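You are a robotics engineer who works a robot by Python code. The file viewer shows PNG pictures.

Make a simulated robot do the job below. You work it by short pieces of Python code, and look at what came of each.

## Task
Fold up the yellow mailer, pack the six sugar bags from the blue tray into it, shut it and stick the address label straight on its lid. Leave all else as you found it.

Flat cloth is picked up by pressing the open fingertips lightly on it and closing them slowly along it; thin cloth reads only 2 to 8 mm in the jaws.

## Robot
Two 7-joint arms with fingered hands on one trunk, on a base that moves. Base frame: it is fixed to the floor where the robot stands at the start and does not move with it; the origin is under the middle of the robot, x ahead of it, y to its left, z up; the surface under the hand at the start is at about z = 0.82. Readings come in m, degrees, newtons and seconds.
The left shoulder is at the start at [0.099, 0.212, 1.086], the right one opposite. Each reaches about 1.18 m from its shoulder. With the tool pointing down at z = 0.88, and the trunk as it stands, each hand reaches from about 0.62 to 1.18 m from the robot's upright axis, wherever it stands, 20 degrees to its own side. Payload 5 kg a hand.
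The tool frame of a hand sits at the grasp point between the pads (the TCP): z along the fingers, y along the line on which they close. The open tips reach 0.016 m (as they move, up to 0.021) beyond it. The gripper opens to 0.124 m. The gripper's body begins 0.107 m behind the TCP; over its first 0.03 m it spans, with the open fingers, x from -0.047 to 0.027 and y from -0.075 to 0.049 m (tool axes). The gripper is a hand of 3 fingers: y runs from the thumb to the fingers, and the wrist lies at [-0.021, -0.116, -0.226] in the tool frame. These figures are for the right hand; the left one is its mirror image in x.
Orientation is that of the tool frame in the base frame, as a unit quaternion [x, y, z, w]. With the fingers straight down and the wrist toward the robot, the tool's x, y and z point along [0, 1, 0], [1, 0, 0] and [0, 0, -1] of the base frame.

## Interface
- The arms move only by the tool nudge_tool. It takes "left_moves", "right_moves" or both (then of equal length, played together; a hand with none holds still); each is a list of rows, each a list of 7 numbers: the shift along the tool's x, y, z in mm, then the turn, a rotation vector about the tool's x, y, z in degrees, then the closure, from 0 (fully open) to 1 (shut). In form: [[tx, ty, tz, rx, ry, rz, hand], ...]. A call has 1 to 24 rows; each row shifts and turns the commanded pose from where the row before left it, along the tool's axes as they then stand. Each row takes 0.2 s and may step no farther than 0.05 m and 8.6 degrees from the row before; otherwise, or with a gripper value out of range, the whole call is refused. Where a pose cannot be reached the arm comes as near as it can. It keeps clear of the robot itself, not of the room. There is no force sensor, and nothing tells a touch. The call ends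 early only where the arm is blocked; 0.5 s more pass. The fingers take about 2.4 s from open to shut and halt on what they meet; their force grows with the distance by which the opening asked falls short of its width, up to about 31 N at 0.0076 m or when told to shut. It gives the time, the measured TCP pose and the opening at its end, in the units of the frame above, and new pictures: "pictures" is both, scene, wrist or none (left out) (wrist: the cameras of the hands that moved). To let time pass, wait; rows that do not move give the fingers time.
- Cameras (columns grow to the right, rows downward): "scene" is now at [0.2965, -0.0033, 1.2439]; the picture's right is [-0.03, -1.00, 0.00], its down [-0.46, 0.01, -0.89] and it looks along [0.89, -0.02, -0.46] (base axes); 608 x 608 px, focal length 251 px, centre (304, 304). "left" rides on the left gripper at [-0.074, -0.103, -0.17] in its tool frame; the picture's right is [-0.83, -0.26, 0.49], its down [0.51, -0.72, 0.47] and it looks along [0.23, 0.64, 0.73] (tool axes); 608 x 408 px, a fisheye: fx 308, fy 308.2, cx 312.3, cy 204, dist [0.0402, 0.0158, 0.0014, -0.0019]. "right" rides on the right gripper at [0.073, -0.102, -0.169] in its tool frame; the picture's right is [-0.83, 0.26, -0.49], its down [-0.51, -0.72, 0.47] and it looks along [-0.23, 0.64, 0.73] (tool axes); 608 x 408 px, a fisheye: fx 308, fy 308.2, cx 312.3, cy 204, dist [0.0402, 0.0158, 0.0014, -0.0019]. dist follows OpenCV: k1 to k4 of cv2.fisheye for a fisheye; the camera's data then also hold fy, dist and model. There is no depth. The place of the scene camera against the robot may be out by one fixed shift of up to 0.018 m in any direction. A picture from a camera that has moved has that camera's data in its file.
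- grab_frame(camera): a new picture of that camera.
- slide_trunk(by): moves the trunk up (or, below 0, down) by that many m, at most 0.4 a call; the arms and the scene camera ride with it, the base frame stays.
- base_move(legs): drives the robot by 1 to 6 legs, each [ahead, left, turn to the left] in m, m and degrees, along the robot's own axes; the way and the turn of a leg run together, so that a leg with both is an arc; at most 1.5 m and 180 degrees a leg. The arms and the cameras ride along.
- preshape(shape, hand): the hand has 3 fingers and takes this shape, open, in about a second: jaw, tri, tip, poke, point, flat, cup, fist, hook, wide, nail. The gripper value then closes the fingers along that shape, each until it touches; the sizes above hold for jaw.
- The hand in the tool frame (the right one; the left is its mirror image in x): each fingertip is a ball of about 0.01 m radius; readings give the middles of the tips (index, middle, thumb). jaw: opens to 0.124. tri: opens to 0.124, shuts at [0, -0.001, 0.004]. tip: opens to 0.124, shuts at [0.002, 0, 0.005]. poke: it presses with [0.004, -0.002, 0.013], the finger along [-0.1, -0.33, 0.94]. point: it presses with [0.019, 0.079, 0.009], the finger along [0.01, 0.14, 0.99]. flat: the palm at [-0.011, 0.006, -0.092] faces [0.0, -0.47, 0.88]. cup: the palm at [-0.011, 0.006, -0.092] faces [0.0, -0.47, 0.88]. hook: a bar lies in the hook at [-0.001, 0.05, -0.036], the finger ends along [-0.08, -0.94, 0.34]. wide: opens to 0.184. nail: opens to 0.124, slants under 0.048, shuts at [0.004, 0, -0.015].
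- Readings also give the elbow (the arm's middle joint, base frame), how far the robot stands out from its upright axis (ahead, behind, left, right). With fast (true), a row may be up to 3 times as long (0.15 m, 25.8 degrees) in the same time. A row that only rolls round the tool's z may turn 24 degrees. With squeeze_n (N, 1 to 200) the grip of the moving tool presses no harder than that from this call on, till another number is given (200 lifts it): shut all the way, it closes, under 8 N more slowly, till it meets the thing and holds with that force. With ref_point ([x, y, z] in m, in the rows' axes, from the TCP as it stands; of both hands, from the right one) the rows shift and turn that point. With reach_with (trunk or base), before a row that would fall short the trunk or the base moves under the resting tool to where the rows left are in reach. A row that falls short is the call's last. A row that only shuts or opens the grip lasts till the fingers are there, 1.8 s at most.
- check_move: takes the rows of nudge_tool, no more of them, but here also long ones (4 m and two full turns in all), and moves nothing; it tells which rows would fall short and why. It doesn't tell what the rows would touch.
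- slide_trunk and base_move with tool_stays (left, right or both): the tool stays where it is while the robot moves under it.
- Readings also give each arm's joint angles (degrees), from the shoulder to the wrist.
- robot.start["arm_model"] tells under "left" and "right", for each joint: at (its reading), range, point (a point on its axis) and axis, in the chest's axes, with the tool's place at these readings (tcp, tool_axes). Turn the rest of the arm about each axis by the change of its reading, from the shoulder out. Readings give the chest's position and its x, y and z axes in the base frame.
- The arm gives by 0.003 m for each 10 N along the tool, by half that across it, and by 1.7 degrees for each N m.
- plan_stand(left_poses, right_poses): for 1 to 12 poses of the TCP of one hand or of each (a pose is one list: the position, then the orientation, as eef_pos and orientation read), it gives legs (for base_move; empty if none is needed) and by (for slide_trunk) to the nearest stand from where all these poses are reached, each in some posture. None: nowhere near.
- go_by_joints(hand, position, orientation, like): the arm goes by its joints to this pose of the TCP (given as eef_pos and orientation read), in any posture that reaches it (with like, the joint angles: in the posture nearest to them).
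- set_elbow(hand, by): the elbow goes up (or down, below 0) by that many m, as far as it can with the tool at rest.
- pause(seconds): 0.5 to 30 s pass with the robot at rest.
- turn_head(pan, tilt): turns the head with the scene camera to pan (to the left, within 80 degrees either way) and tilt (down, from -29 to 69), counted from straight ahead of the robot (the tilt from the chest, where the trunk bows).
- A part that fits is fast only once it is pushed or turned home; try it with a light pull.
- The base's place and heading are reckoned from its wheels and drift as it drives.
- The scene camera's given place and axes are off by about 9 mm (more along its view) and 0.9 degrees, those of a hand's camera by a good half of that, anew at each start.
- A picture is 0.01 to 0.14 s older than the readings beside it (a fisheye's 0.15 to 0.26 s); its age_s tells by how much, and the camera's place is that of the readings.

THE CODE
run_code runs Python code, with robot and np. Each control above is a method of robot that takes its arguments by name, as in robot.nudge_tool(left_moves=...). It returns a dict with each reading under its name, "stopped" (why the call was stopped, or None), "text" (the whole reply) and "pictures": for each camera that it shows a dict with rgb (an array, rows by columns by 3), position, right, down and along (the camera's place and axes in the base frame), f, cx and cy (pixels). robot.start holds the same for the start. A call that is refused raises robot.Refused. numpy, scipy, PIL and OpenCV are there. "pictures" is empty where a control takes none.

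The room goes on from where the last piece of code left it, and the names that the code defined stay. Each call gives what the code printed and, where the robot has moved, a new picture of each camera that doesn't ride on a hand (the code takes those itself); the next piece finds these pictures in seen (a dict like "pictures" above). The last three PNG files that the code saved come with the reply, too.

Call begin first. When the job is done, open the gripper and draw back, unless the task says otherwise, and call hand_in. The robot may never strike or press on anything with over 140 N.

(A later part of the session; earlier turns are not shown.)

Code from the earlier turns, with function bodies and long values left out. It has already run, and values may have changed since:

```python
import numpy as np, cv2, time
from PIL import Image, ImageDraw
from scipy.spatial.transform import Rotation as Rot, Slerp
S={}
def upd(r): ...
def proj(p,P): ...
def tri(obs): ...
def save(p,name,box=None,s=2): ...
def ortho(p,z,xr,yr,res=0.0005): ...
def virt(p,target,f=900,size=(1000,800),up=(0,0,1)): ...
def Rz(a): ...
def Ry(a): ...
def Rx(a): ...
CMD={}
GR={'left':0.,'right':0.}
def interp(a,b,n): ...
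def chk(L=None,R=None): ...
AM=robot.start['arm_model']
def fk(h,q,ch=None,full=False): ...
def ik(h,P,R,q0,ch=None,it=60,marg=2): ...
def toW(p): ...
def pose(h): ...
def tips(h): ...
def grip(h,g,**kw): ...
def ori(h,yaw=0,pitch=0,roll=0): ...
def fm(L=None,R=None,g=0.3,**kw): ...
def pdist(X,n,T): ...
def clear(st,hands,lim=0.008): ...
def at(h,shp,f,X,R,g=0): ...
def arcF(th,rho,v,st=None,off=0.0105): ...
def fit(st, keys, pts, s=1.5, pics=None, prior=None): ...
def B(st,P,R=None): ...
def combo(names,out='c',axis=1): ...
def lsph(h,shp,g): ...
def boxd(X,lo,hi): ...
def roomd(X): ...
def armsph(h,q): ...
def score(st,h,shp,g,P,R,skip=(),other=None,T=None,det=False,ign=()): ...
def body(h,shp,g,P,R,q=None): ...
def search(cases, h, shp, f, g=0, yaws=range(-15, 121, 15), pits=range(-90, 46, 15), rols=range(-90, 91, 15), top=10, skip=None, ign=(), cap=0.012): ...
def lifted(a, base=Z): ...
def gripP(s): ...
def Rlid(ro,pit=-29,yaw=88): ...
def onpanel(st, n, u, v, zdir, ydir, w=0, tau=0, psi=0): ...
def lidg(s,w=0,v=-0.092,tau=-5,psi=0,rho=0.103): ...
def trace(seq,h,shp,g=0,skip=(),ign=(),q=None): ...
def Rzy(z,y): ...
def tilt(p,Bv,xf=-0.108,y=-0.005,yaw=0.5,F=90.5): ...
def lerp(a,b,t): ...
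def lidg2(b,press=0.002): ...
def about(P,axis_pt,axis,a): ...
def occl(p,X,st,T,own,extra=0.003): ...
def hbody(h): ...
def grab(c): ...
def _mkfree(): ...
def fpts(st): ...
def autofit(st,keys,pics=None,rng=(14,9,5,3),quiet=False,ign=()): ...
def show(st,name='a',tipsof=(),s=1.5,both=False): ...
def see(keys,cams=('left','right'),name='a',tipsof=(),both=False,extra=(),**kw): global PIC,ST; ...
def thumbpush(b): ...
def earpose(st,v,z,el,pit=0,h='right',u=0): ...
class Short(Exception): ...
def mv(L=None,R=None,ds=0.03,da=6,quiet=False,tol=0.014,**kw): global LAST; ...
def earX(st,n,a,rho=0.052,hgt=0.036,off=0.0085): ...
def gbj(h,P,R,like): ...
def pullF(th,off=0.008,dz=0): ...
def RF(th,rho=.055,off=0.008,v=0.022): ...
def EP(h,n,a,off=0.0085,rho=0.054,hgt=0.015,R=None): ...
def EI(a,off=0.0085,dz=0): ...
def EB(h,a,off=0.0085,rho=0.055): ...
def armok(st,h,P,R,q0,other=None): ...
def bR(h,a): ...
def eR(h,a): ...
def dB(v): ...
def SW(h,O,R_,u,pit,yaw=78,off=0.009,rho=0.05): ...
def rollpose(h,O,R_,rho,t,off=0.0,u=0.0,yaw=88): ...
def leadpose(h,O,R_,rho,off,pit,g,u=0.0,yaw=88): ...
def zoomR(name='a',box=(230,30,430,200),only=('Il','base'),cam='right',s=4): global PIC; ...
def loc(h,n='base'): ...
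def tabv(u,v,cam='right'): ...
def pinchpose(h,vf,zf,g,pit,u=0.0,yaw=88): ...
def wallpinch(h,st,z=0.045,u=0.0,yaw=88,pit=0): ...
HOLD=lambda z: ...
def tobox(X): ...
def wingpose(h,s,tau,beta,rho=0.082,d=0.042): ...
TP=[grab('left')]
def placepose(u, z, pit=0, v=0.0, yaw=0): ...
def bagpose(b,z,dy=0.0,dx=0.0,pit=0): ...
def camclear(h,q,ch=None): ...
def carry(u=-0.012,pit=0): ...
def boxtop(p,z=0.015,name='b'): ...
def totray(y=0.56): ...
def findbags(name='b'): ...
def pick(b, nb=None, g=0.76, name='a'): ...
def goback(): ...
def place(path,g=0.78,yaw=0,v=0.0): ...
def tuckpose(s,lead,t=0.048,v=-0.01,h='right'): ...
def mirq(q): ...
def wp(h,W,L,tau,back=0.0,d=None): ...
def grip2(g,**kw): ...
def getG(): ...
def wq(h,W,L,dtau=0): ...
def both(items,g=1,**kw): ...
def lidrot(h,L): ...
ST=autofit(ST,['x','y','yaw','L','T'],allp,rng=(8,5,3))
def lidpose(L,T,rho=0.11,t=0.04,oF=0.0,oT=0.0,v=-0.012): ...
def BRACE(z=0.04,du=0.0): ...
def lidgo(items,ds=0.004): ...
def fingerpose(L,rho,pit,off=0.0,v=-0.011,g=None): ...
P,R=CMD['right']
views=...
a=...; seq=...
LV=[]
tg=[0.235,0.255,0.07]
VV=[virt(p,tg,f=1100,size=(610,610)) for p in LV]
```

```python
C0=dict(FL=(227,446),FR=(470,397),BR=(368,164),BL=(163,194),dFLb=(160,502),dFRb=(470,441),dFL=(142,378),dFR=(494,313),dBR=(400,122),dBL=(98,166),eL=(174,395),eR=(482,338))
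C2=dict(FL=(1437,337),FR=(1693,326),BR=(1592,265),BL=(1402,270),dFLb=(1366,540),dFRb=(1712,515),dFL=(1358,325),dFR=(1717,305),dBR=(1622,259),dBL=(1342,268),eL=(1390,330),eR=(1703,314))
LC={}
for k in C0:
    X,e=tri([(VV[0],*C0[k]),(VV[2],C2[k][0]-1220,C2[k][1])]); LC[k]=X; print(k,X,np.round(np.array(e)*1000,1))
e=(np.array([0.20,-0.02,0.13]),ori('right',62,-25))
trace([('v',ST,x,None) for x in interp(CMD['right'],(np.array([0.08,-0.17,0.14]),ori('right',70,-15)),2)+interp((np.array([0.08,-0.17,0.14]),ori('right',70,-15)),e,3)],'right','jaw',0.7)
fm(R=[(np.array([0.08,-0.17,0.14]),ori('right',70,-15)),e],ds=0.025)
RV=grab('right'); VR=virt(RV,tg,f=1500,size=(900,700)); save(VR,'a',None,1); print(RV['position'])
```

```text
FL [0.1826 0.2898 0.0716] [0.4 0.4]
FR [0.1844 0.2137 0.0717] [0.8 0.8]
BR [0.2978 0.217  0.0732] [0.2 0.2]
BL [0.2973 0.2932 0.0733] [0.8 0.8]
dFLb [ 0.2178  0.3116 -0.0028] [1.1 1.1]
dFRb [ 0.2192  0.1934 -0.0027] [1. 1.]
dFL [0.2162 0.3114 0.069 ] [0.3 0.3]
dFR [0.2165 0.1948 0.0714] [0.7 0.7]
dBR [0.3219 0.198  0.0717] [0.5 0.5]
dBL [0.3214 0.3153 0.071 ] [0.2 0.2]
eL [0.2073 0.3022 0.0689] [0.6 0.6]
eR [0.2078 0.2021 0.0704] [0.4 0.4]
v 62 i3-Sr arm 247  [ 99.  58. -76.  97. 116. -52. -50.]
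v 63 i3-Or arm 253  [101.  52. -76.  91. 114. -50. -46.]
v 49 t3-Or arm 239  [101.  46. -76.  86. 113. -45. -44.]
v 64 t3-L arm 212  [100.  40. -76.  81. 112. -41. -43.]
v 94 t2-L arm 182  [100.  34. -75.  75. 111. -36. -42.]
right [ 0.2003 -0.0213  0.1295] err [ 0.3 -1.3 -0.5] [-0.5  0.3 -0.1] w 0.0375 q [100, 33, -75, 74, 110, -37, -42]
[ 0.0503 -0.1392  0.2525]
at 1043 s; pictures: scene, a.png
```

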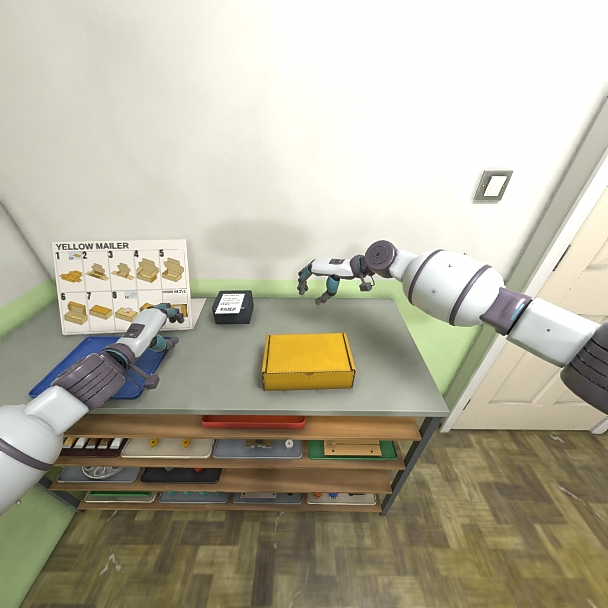

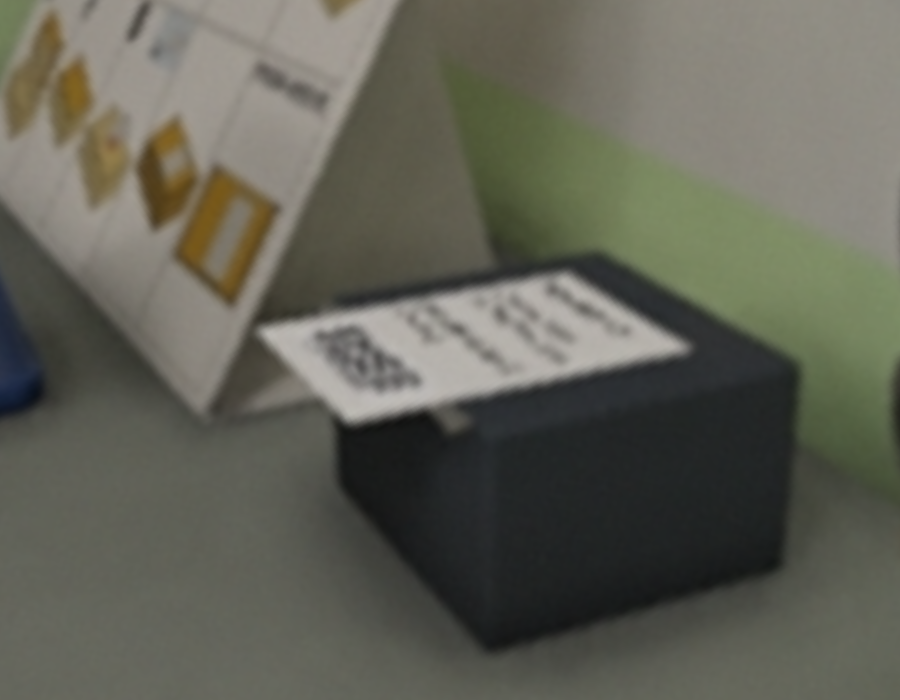

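```python
X,e=tri([(VV[0],227,446),(VV[2],1437-1220,337),(VR,256,329)]); print(X,e)
X,e=tri([(VV[0],470,397),(VV[2],1693-1220,326),(VR,346,422)]); print(X,e)
X,e=tri([(VV[0],368,164),(VV[2],1592-1220,265),(VR,695,349)]); print(X,e)
X,e=tri([(VV[0],163,194),(VV[2],1402-1220,270),(VR,571,272)]); print(X,e)
X,e=tri([(VV[0],470,441),(VV[2],1712-1220,515),(VR,492,652)]); print('foot',X,e)
rng=np.random.default_rng(0)
def sols(h,P,R,n=40,ch=None):
    rg=np.array(AM[h]['range']); out=[]
    for i in range(n):
        q,e=ik(h,P,R,rg[:,0]+(rg[:,1]-rg[:,0])*rng.uniform(0.1,0.9,7),ch,it=80)
        if e<1e-3:
            m=np.minimum(q-rg[:,0],rg[:,1]-q).min(); A,ar=armsph(h,q) if ch is None else (None,None)
            out.append((m,q,fk(h,q,ch,True)[2][3]))
    out.sort(key=lambda t:-t[0]); return out
def palmup(yaw,down): return Rz(yaw)*Ry(down)*Rzy([1,0,0],[0,0,-1])
for h in ('left','right'):
    for nm,P,R in (('pick',np.array([0.19,0.252,0.074]),palmup(1.7,5)),('place',np.array([-0.035,-0.03,0.1]),palmup(2.3,16))):
        o=sols(h,P,R); print(h,nm,len(o))
        for m,q,el in o[:4]: print('   %.0f'%m,q.round(),el.round(2),np.round(camclear(h,q),3))
```

```text
[0.1825 0.29   0.0723] [0.00042872315132911064, 0.000830749876500959, 0.0009964982597630092]
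[0.1838 0.214  0.0724] [0.000725789502251283, 0.0010494810234576869, 0.0005374308252305771]
[0.3    0.2165 0.0727] [0.0010269953903515028, 0.0002451445697584654, 0.0008725973275292724]
[0.2992 0.2931 0.073 ] [0.001261944655217139, 0.0007728304343206417, 0.001006872957602836]
foot [ 0.2193  0.1937 -0.0019] [0.000948526062153255, 0.0014746035385847416, 0.0013722029545397486]
left pick 29
   43 [  91.   49.  -78.  101.   27.  -60. -112.] [-0.32  0.55  0.26] [0.034 0.106]
   43 [  85.   48.  -71.  101.   26.  -62. -116.] [-0.33  0.54  0.24] [0.033 0.106]
   43 [  71.   42.  -50.  101.   22.  -67. -129.] [-0.36  0.51  0.15] [0.026 0.108]
   39 [ 112.   49. -108.  101.   30.  -52.  -96.] [-0.29  0.54  0.37] [0.033 0.106]
left place 20
   23 [ 128.   19. -119.  121.   48.  -77.  -62.] [-0.17  0.33  0.48] [0.078 0.079]
   23 [ 120.   23. -110.  121.   45.  -84.  -69.] [-0.18  0.36  0.41] [0.088 0.068]
   23 [ 125.   21. -116.  121.   47.  -80.  -65.] [-0.17  0.34  0.45] [0.082 0.075]
   23 [ 127.   20. -118.  121.   48.  -78.  -64.] [-0.17  0.34  0.46] [0.08  0.077]
right pick 24
   18 [  98.   -5.  -89.   68.   24.  -73. -100.] [-0.19 -0.14  0.25] [0.063 0.091]
   18 [  96.   -5.  -85.   68.   21.  -74. -102.] [-0.2  -0.14  0.24] [0.063 0.092]
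   18 [  94.   -5.  -82.   68.   19.  -74. -104.] [-0.2  -0.14  0.23] [0.062 0.092]
   18 [  93.   -5.  -81.   68.   18.  -75. -105.] [-0.2  -0.14  0.22] [0.062 0.092]
right place 18
   17 [  81.   32.  -71.  126.   27.  -98. -106.] [-0.29 -0.44  0.17] [0.087 0.069]
   10 [  62.   22.  -50.  126.   14. -105. -126.] [-0.36 -0.37  0.05] [0.071 0.085]
   9 [  78.   31.  -67.  126. -155.   99.   71.] [-0.3  -0.43  0.15] [0.085 0.071]
   9 [  58.   18.  -45.  126.   10. -106. -132.] [-0.39 -0.34  0.02] [0.064 0.091]
at 1043 s; pictures: none, as the robot has not moved
```

```python
LYAW=1.6; LF=np.array([0.183,0.252,0.0735])   # middle of the label's front edge
def labelgrasp(back=0.0,down=3,up=0.0):
    R=palmup(LYAW,down); X=LF+Rz(LYAW).apply([0.010-back,0,up]); return X-R.apply([0.002,-0.0005,0.005]),R
WL=[(np.array([0.0,0.33,0.2]),ori('left',10,-45)),(np.array([0.0,0.27,0.2]),Rzy([0.8,0,-0.6],[0,-1,0])),(np.array([0.06,0.252,0.15]),palmup(LYAW,15)),labelgrasp(0.05,3,0.012),labelgrasp()]
oth=body('right','jaw',0.7,*CMD['right'])
a=CMD['left']; seq=[]
for b in WL:
    seq+=[('v',ST,e,oth) for e in interp(a,b,3)]; a=b
trace(seq,'left','jaw',0.86)
chk(L=WL)
```

```text
v 82 t3-room arm 155  [ 32.  59. -14. 119.   0. -31.  59.]
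v 121 t3-room arm 199  [ 30.  63. -11. 125.   3. -33.  60.]
v 160 t3-room arm 243  [ 28.  68.  -8. 130.   6. -35.  62.]
v 166 t3-room arm 249  [ 42.  79. -25. 127.  11. -21.  43.]
v 176 t3-room arm 265  [ 77.  82. -59. 125.  50. -16. -12.]
v 176 i3-Sl arm 289  [ 90.  78. -68. 124.  80. -28. -62.]
v 149 m1-Ol arm 295  [ 95.  72. -70. 122.  71. -46. -79.]
v 123 m1-Ol arm 277  [ 99.  65. -75. 122.  59. -62. -94.]
v 105 m1-room arm 232  [ 101.   59.  -82.  122.   44.  -74. -110.]
v 80 m1-room arm 199  [  99.   58.  -84.  118.   37.  -69. -108.]
v 55 m1-room arm 166  [  96.   56.  -84.  115.   30.  -65. -106.]
v 28 m3-room arm 134  [  94.   54.  -85.  110.   23.  -61. -104.]
v 11 m3-room arm 131  [  94.   53.  -85.  107.   24.  -60. -105.]
v -5 m3-room arm 128  [  94.   52.  -85.  105.   24.  -59. -106.]
v -10 i3-room arm 125  [  95.   50.  -85.  102.   25.  -57. -107.]
every row is in reach
left fingertips at the last pose, as now bent (base frame): [[0.952, 0.248, 0.867], [0.957, 0.224, 0.867], [0.955, 0.24, 0.925]]
at 1043 s; pictures: scene
```

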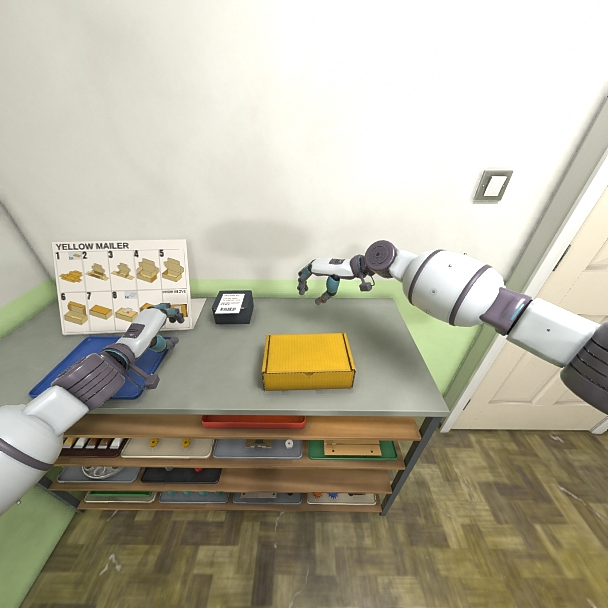

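```python
fm(L=[WL[0]+(0.84,)]+WL[1:3],ds=0.025,da=6)
fm(L=[labelgrasp(0.05,3,0.012),labelgrasp(0.028,3,0.0)],ds=0.012)
print(tips('left'),toW(S['left_elbow']))
def labview(tg=[0.2,0.252,0.072],name='a',fl=1100,fr=2200,quad=None):
    global VL,VR
    pl,pr=grab('left'),grab('right'); VL=virt(pl,tg,f=fl,size=(900,700)); VR=virt(pr,tg,f=fr,size=(900,700)); ims=[]
    for v in (VL,VR):
        im=Image.fromarray(v['rgb']); d=ImageDraw.Draw(im)
        for t in tips('left'):
            u,w=proj(v,t); r=v['f']*0.0095/np.linalg.norm(t-v['position']); d.ellipse([u-r,w-r,u+r,w+r],outline=(0,255,0))
        if quad is not None: d.line([tuple(x) for x in proj(v,np.array(list(quad)+[quad[0]]))],fill=(255,0,0))
        ims.append(np.array(im))
    Image.fromarray(np.hstack(ims)).save(name+'.png')
Q0=[np.array(x) for x in ([0.1825,0.29,0.0725],[0.1838,0.214,0.0725],[0.299,0.2167,0.0728],[0.298,0.293,0.0728])]
labview(quad=Q0)
```

```text
left [0.0587 0.2521 0.1508] err [-1.3  0.1  0.8] [ 0.1  0.  -0.2] w 0.0204 q [100, 59, -80, 122, 44, -74, -111]
left [0.1604 0.2534 0.0715] err [ 0.5  0.  -1.8] [ 0.1  0.3 -0.1] w 0.0204 q [93, 52, -83, 106, 24, -60, -106]
[[0.1631 0.2612 0.0522]
 [0.1646 0.237  0.0512]
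 [0.1642 0.2536 0.0923]] [-0.3346  0.5656  0.2764]
at 1054 s; pictures: scene, a.png
```

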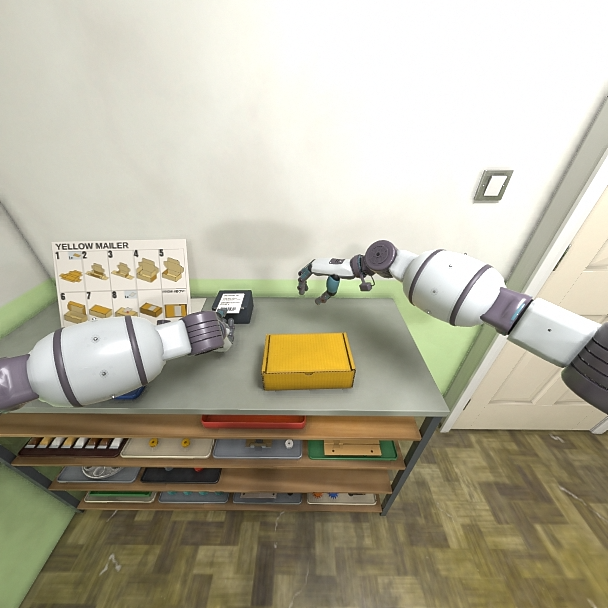

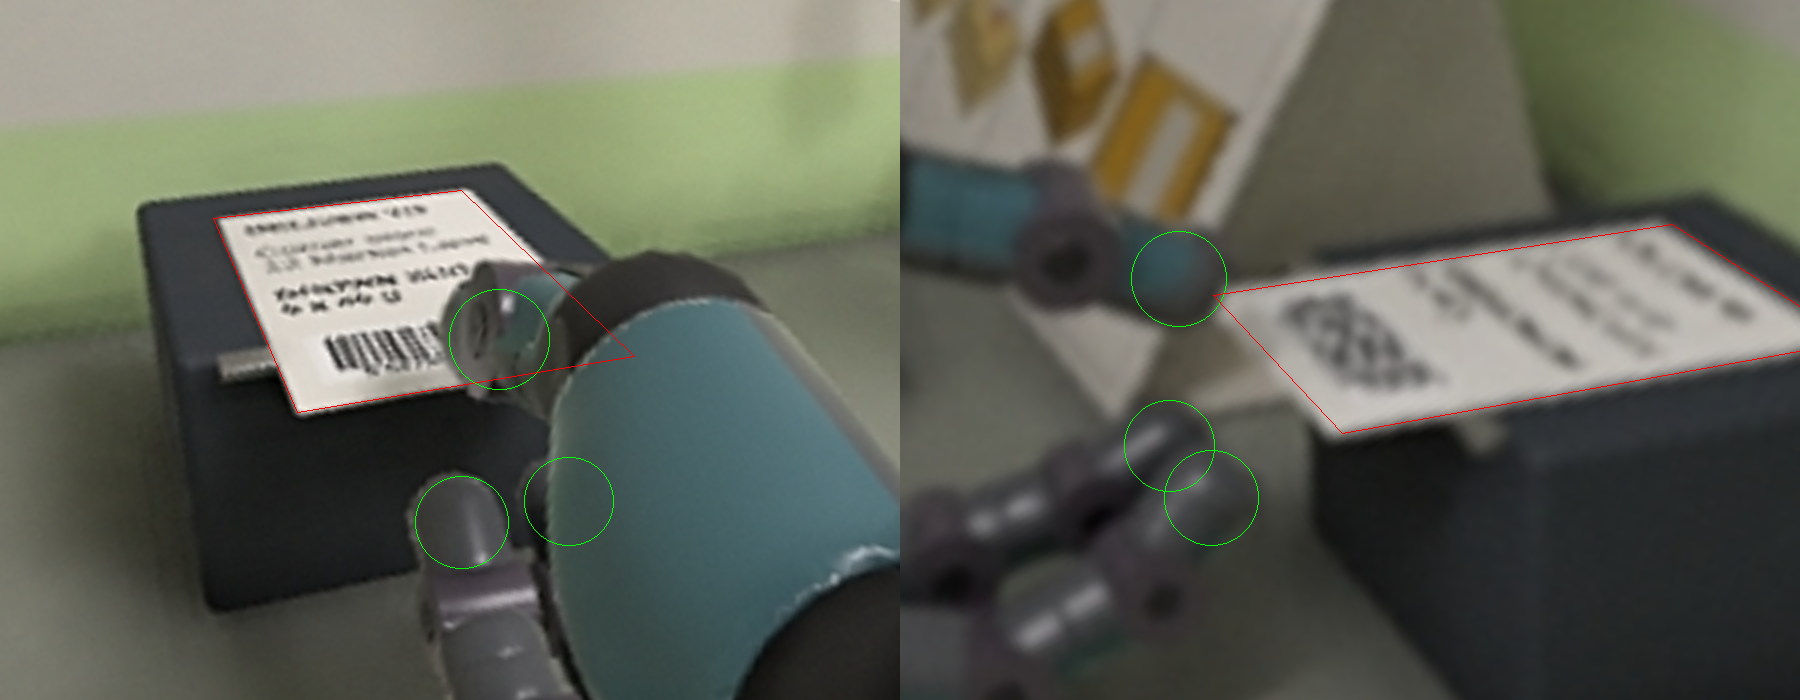

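```python
mv(L=[labelgrasp(0.0,3,0.0005)],ds=0.005)
print(tips('left'))
grip('left',0.93,squeeze_n=12); grip('left',1,squeeze_n=12)
print(S['left_width'],tips('left'))
labview(quad=Q0)
```

```text
left [0.1871 0.254  0.0736] err [-0.8 -0.1 -0.2] [ 0.1  0.4 -0.2] w 0.0204 q [94, 50, -83, 102, 25, -58, -108]
[[0.1898 0.2618 0.0543]
 [0.1912 0.2377 0.0533]
 [0.191  0.2543 0.0944]]
0.0 [[0.1909 0.262  0.066 ]
 [0.1927 0.2368 0.0649]
 [0.1913 0.2525 0.0821]]
at 1058 s; pictures: scene, a.png
```

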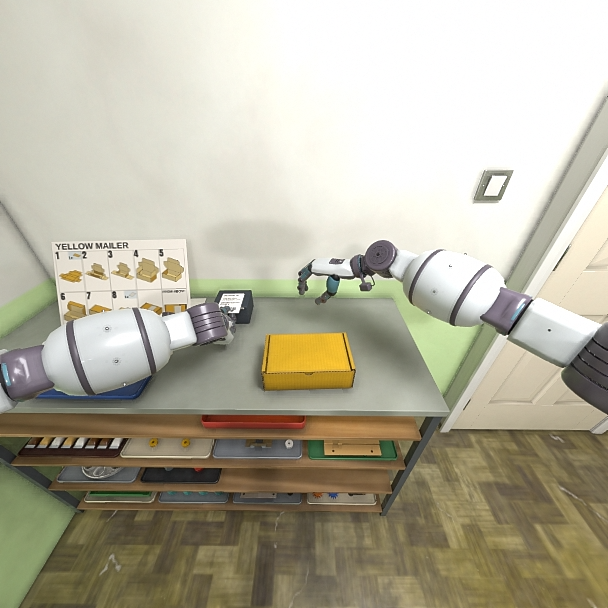

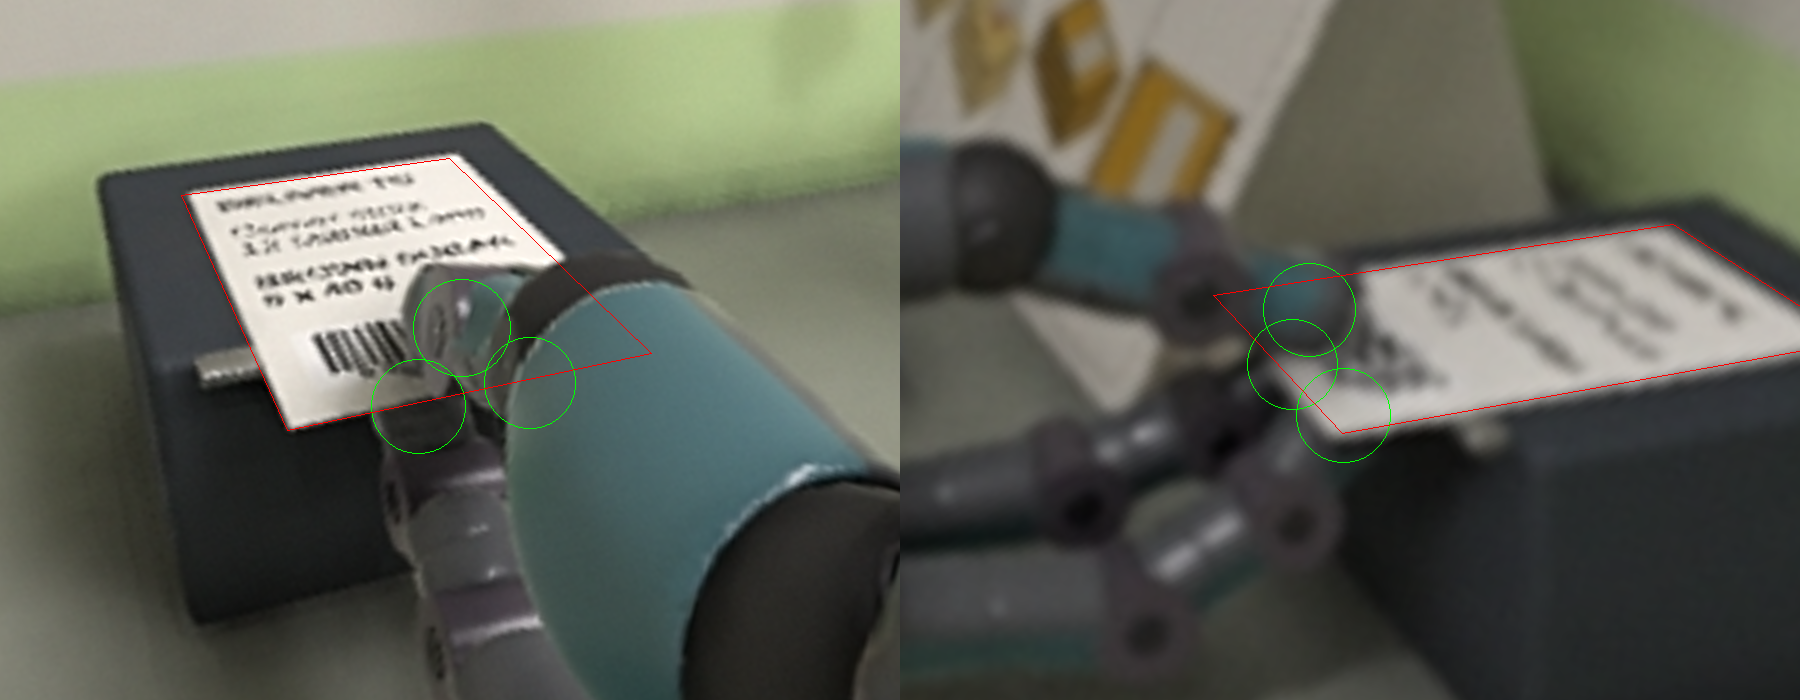

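```python
mv(L=[labelgrasp(0.008,3,0.003)+(1,)],ds=0.002)
print(S['left_width'],tips('left'))
labview(tg=[0.23,0.252,0.072],fl=1000,fr=1800,quad=Q0)
```

```text
left [0.1804 0.2538 0.0758] err [ 0.5 -0.1 -0.5] [ 0.1  0.2 -0.1] w 0.0 q [93, 51, -83, 103, 25, -58, -108]
0.0 [[0.1838 0.2633 0.0678]
 [0.1856 0.2381 0.0667]
 [0.1843 0.2539 0.0839]]
at 1059 s; pictures: scene, a.png
```

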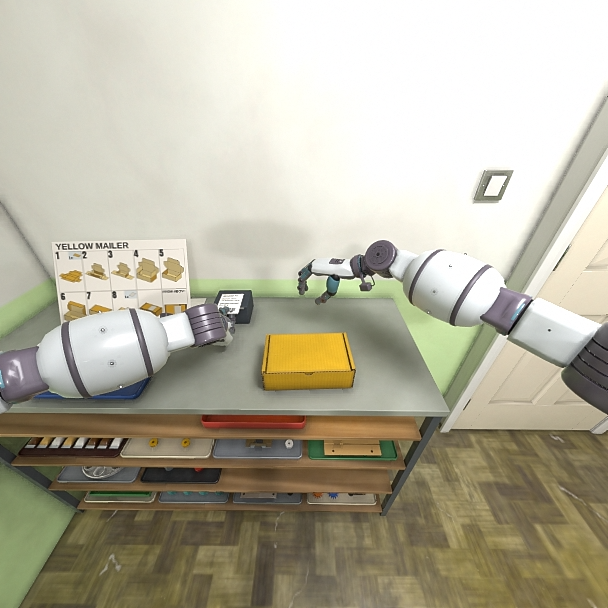

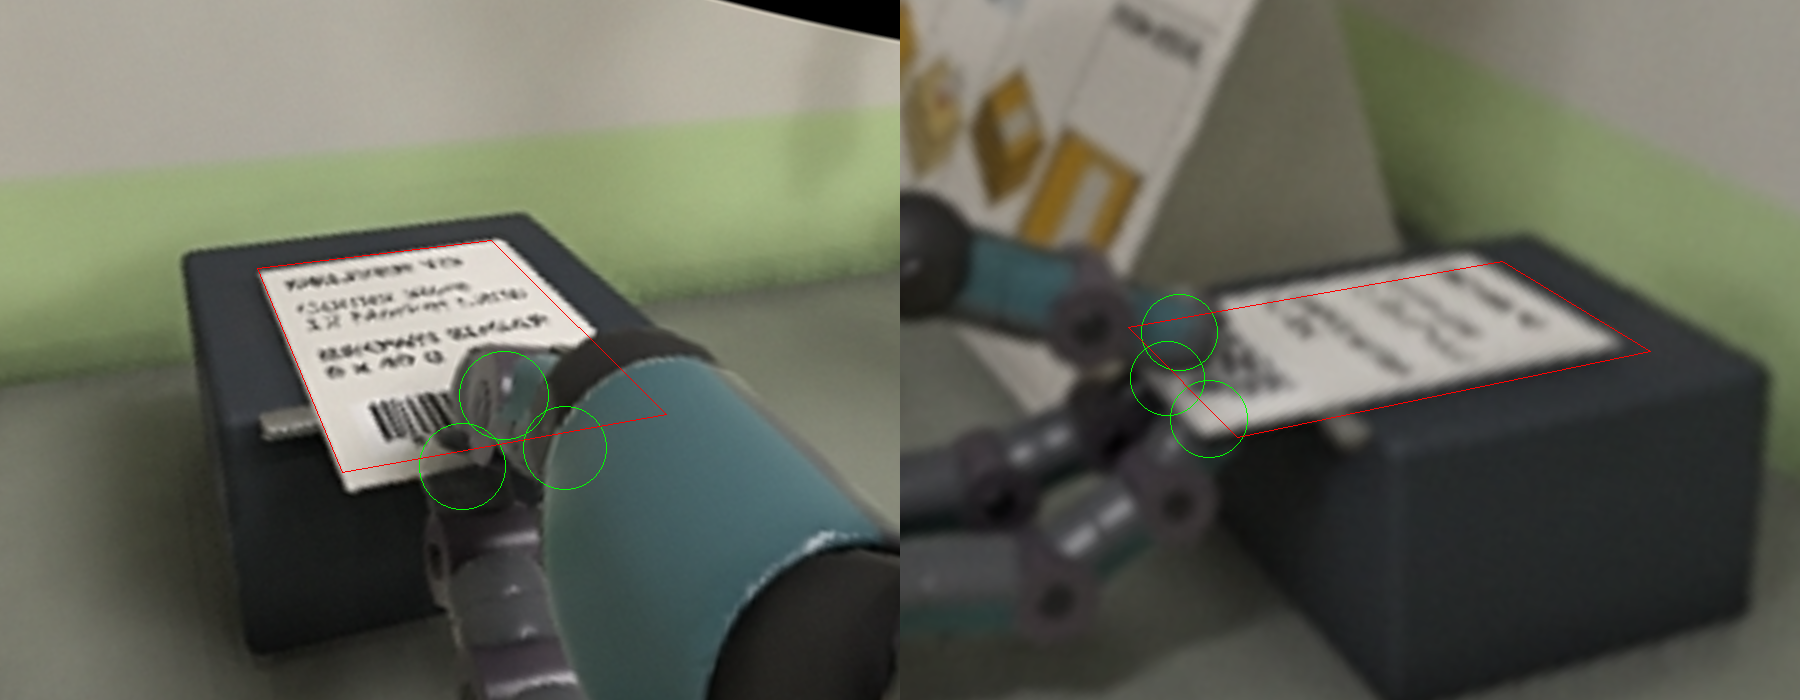

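```python
mv(L=[labelgrasp(0.02,3,0.015)+(1,),labelgrasp(0.05,3,0.045)+(1,)],ds=0.005)
print(S['left_width'],tips('left'))
c=pose('left'); labview(tg=c[0]+[0.045,0,0],fl=1000,fr=1700)
```

```text
left [0.1375 0.2532 0.1169] err [-0.4  0.5 -1.4] [ 0.1  0.4 -0. ] w 0.0 q [95, 55, -82, 112, 27, -64, -107]
0.0 [[0.1409 0.2627 0.1089]
 [0.1412 0.2374 0.1089]
 [0.1414 0.2533 0.125 ]]
at 1062 s; pictures: scene, a.png
```

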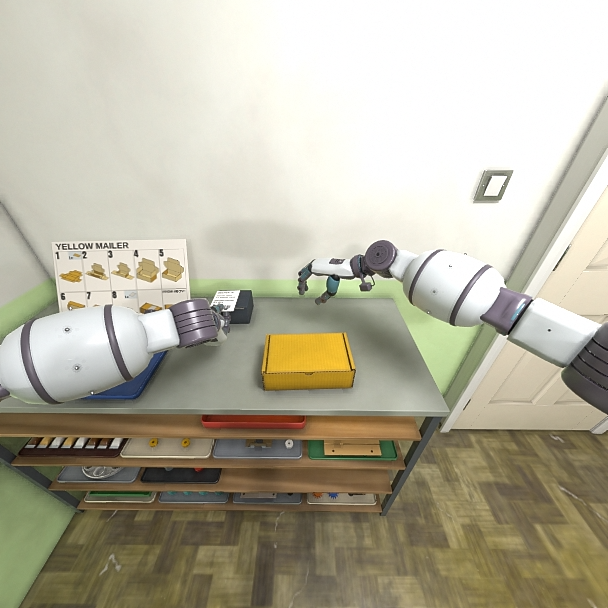

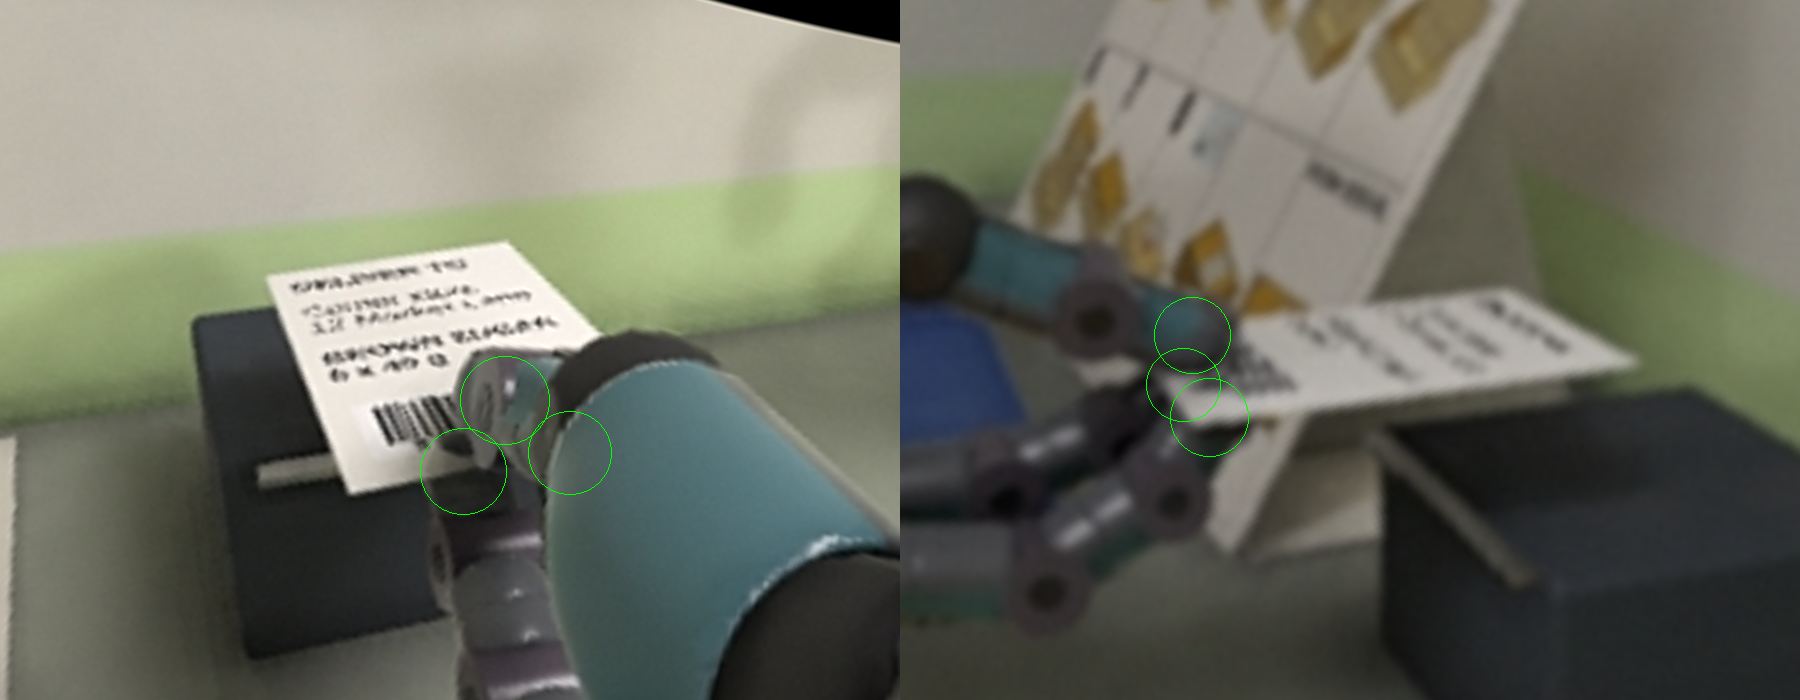

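```python
from scipy.optimize import least_squares
LL,LW=0.115,0.0762
LCOR=dict(FL=np.array([0,LW/2,0]),FR=np.array([0,-LW/2,0]),BR=np.array([LL,-LW/2,0]),BL=np.array([LL,LW/2,0]))
def fitlabel(obs,P0,R0):
    def f(v):
        R=Rot.from_rotvec(v[3:])*R0; return np.concatenate([proj(c,P0+v[:3]+R.apply(LCOR[k]))-np.array(uv) for c,k,uv in obs]+[v*1.0])
    so=least_squares(f,np.zeros(6)); v=so.x; P,R=P0+v[:3],Rot.from_rotvec(v[3:])*R0
    print('label front mid',P,'yaw,pitch,roll',R.as_euler('ZYX',degrees=True).round(2),'res',so.fun[:-6].round(1)); return P,R
obs=[(VL,'FL',(350,494)),(VL,'BL',(266,276)),(VL,'BR',(507,241)),(VR,'FR',(1192-900,421)),(VR,'BR',(1637-900,361)),(VR,'BL',(1509-900,288))]
Pl,Rl=fitlabel(obs,np.array([0.133,0.252,0.117]),Rz(1.6))
Pl2,Rl2=fitlabel(obs[:3]+[],Pl,Rl)
P,R=pose('left'); LG=(R.inv().apply(Pl-P),R.inv()*Rl); print(LG[0])
Hm=cv2.getPerspectiveTransform(np.float32([(601,435),(809,383),(836,516),(632,577)]),np.float32([(0.0705,0.1168),(0.0705,-0.1168),(-0.0705,-0.1168),(-0.0705,0.1168)]))
c=cv2.perspectiveTransform(np.float32([[(696,426),(761,409),(781,520),(718,539)]]),Hm)[0]; print(c,c.mean(0))
v=virt(TP[3],[0.215,0.43,0.05],f=2000,size=(1000,800)); save(v,'a',None,1)
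```

```text
label front mid [0.1299 0.2516 0.1171] yaw,pitch,roll [ 1.13 -0.46 -1.19] res [ 1.2  0.8 -1.9 -1.1 -1.1  0.3 -3.  -0.7  3.   0.8  0.9  0.2]
label front mid [0.1308 0.2517 0.1169] yaw,pitch,roll [ 0.79 -0.28 -1.69] res [ 0.  0. -0. -0. -0.  0.]
[ 0.0014  0.0003 -0.0076]
[[ 0.0563  0.0174]
 [ 0.0567 -0.0567]
 [-0.0582 -0.0535]
 [-0.0586  0.0195]] [-0.0009 -0.0183]
at 1062 s; pictures: a.png
```

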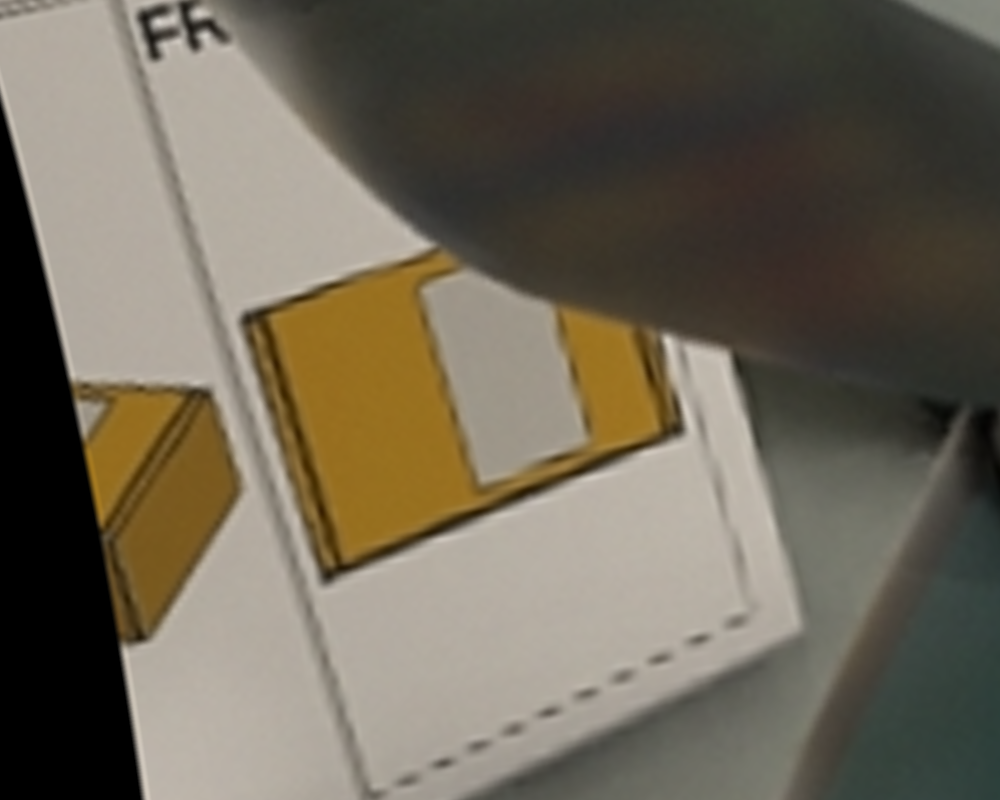

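```python
ZL=0.0745
def labelpose(delta,gap=0.0,ur=0.060,v=-0.018,dyaw=0.0,roll=0.0):
    Rl=Rz(ST['yaw']+dyaw)*Ry(delta)*Rx(roll); Pl=B(ST,[ur,v,ZL+gap])-Rl.apply([LL,0,0])
    R=Rl*LG[1].inv(); return Pl-R.apply(LG[0]),R
ST.update(B=89,L=92,T=89)
for d in (16,19,22,25):
    print(d,[clear(ST,{'left':('jaw',g,*labelpose(d))},0.012) for g in (1,0.92)])
RVIEW=B(ST,[0.03,-0.17,0.14],ori('right',78,-5))
WR_=[(np.array([0.12,-0.14,0.15]),ori('right',70,-15)),RVIEW]
oth=body('right','jaw',0.7,*RVIEW)
WL=[(np.array([0.05,0.2,0.16]),palmup(1.6,12)),labelpose(20,0.05),labelpose(22,0.012)]
a=CMD['left']; seq=[]
for b in WL:
    seq+=[('v',ST,e,oth) for e in interp(a,b,3)]; a=b
trace(seq,'left','jaw',1)
chk(L=WL)
```

```text
16 [['l.m2-F 3', 'l.m2-L 5', 'l.m2-T 5'], ['l.m2-F 0', 'l.m2-L 2', 'l.m2-T 2']]
19 [['l.m2-F 10', 'l.m2-L 12', 'l.m2-T 12'], ['l.m2-F 7', 'l.m2-L 8', 'l.m2-T 8']]
22 [[], []]
25 [[], []]
v 76 m3-room arm 176  [  96.   55.  -81.  116.   30.  -69. -107.]
v 87 m1-Ol arm 196  [  97.   55.  -81.  120.   34.  -74. -106.]
v 82 m1-Sl arm 219  [  99.   54.  -80.  124.   39.  -79. -105.]
v 49 m1-Sl arm 228  [ 100.   45.  -80.  125.   42.  -88. -101.]
v 54 m1-L arm 217  [101.  36. -80. 123.  45. -96. -96.]
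v 61 m1-F arm 202  [ 102.   26.  -80.  120.   49. -102.  -91.]
v 50 m1-F arm 199  [ 101.   26.  -80.  119.   49. -101.  -91.]
v 39 m2-F arm 194  [ 100.   26.  -81.  119.   49. -101.  -91.]
v 29 m2-F arm 189  [ 100.   26.  -81.  118.   48. -100.  -92.]
every row is in reach
left fingertips at the last pose, as now bent (base frame): [[0.782, -0.062, 0.941], [0.787, -0.086, 0.941], [0.79, -0.07, 0.956]]
at 1062 s; pictures: scene
```

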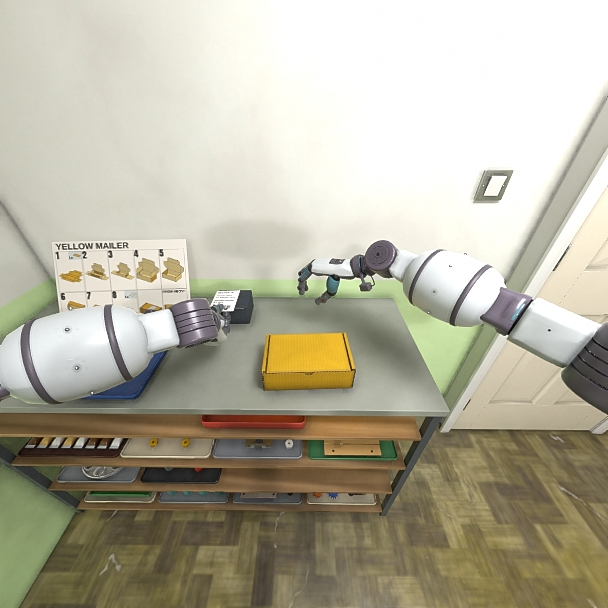

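```python
fm(R=WR_,ds=0.025)
mv(L=[WL[0]+(1,)],ds=0.012,da=3)
print(toW(S['left_elbow']))
upd(robot.set_elbow(hand='left',by=0.15)); print(toW(S['left_elbow']),S['left_joint angles'])
q=S['left_joint angles']
for e in interp(CMD['left'],labelpose(18,0.01),6): q,er=ik('left',*e,q)
print(q.round(),camclear('left',q),fk('left',q,full=True)[2][3])
mv(L=[labelpose(18,0.05)+(1,)],ds=0.015,da=3)
mv(L=[labelpose(18,0.012)+(1,)],ds=0.008,da=3)
print(camclear('left',S['left_joint angles']),toW(S['left_elbow']))
def heldquad():
    P,R=pose('left'); Pl,Rl=P+R.apply(LG[0]),R*LG[1]; return [Pl+Rl.apply(LCOR[k]) for k in ('FL','FR','BR','BL')]
labview(tg=B(ST,[0.02,-0.018,0.078]),fl=800,fr=1000,quad=heldquad())
```

```text
right [ 0.051  -0.1758  0.1399] err [-0.   0.2 -0.1] [ 0.  -0.2  0.1] w 0.0375 q [106, 50, -79, 91, 112, -62, -49]
left [0.0499 0.1991 0.16  ] err [-0.1 -0.9  0. ] [ 0.2 -0.1 -0. ] w 0.0 q [100, 54, -80, 124, 39, -79, -105]
[-0.3333  0.5744  0.3176]
[-0.3072  0.5615  0.4585] [130.1, 51.4, -116.6, 124.0, 43.0, -65.9, -89.5]
[ 124.   23. -110.  120.   56.  -80.  -74.] (np.float64(0.08486149136133861), np.float64(0.07165171912419666)) [-0.1777  0.3618  0.4477]
left [-0.0243 -0.0284  0.162 ] err [ 3.  -2.8  4.5] [-0.3 -0.2 -0.2] w 0.0 q [129, 24, -109, 120, 60, -80, -75]
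left [-0.0265 -0.026   0.1197] err [ 0.9 -0.5  0.2] [-0.3  0.1 -0.2] w 0.0 q [125, 23, -111, 120, 56, -79, -73]
(np.float64(0.08372456133498433), np.float64(0.07297490615505885)) [-0.1769  0.3626  0.4574]
at 1075 s; pictures: scene, a.png
```

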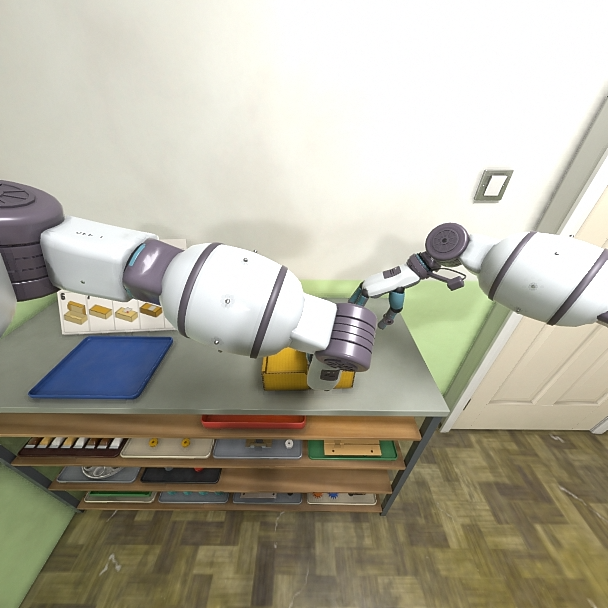

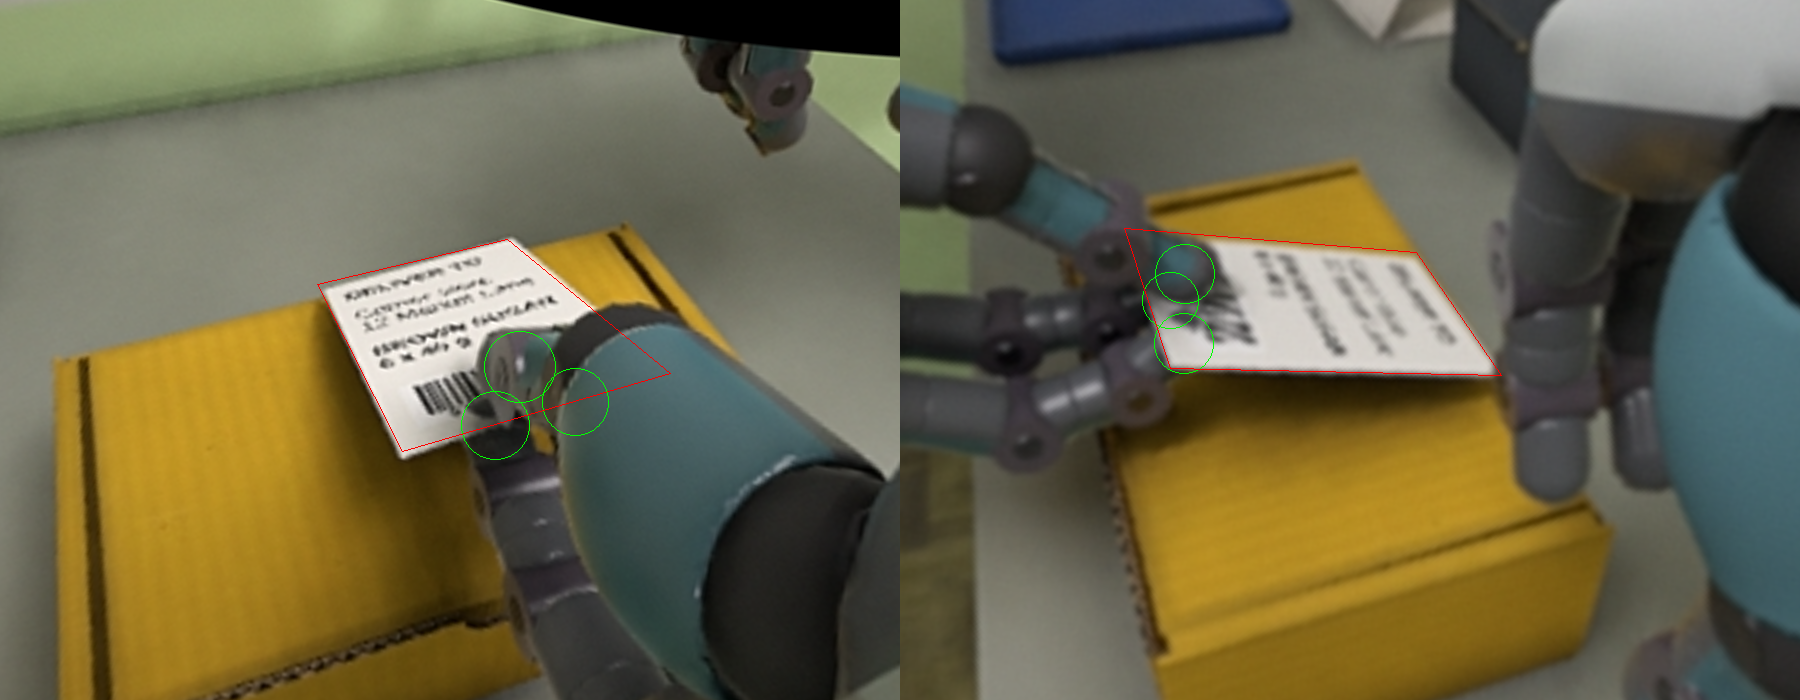

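```python
import inspect
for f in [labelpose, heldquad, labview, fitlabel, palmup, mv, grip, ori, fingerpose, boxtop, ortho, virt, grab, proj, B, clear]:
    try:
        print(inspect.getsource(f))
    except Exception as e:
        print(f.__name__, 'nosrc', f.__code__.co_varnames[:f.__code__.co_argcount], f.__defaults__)
print(ST, LG, LCOR)
print(pose('left'), pose('right'), GR)
```

```text
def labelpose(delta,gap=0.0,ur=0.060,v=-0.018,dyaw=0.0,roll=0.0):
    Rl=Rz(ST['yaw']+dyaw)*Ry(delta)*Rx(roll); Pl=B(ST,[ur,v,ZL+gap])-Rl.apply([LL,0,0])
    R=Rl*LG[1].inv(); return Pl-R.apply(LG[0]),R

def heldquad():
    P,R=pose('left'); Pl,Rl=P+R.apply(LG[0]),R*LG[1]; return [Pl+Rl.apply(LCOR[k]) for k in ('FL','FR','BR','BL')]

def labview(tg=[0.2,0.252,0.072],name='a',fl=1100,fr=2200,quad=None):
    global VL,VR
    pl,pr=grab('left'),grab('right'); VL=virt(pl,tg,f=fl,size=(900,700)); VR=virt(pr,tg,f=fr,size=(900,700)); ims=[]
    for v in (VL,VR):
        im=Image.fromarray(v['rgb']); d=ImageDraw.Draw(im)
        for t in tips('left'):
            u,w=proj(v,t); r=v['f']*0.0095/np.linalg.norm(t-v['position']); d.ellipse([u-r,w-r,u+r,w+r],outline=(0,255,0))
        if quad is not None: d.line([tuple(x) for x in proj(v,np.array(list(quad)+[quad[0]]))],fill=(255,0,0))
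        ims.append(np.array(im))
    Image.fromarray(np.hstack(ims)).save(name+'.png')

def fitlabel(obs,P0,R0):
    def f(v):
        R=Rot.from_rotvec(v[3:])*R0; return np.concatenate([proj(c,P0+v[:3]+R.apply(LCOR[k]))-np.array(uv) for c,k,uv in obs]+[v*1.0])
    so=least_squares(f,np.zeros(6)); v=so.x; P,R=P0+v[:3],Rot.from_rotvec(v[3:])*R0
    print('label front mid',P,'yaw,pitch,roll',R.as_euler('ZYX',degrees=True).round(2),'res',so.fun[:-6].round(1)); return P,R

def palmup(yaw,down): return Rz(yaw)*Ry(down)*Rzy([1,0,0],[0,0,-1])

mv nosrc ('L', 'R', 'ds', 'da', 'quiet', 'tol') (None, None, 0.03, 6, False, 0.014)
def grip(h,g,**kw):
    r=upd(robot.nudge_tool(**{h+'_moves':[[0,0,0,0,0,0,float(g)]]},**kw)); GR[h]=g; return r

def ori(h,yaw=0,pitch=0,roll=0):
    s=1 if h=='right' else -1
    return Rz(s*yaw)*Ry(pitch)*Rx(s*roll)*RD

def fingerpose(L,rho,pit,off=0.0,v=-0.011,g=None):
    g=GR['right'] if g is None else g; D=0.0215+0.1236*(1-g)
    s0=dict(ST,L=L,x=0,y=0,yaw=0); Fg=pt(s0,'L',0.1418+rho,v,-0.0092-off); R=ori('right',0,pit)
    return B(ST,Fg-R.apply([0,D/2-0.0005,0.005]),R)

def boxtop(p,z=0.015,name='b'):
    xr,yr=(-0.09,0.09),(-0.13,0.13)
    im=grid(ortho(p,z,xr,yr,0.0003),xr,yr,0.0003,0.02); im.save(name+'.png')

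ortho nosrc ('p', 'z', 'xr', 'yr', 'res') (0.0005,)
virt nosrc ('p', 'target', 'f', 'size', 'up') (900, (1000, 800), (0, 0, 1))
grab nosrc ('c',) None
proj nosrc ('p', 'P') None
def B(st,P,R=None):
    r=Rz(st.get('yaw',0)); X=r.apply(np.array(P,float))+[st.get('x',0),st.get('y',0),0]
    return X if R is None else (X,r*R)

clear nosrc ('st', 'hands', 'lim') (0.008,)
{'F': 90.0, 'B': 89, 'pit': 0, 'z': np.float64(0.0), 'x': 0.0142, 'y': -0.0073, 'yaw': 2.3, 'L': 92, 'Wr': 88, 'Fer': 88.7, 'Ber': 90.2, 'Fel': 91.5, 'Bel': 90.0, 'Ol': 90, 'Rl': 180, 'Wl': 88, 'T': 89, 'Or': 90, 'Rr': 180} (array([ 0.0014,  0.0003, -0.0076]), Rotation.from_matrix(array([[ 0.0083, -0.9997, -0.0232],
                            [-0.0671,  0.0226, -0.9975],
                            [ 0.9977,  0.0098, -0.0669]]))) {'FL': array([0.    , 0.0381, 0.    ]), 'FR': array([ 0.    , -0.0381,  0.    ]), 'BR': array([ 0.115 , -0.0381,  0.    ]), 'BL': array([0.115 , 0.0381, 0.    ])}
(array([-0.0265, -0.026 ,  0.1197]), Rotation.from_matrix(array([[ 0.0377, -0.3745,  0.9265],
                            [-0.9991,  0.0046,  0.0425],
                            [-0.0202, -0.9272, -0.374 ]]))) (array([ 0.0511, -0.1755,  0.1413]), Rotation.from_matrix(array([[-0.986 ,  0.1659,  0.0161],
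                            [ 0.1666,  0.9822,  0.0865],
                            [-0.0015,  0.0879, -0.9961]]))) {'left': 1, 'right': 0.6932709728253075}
at 1075 s; pictures: none, as the robot has not moved
```

```python
tg=B(ST,[0.0,-0.018,0.085])
labview(tg=tg,name='a',fl=900,fr=700,quad=heldquad())
ps=grab('scene'); v=virt(ps,tg,f=1100,size=(900,700)); Image.fromarray(v['rgb']).save('b.png')
pr=grab('right'); boxtop(pr,0.074,'c')
print(np.round(heldquad(),4)); print([tobox(ST,q) for q in heldquad()])
```

```text
[[-0.035   0.0104  0.1221]
 [-0.0321 -0.0658  0.1224]
 [ 0.0771 -0.0619  0.0866]
 [ 0.0743  0.0143  0.0863]]
Traceback (most recent call last):
  File "code192", line 5, in <module>
    print(np.round(heldquad(),4)); print([tobox(ST,q) for q in heldquad()])
                                          ~~~~~^^^^^^
TypeError: tobox() takes 1 positional argument but 2 were given
at 1075 s; pictures: a.png, b.png, c.png
```

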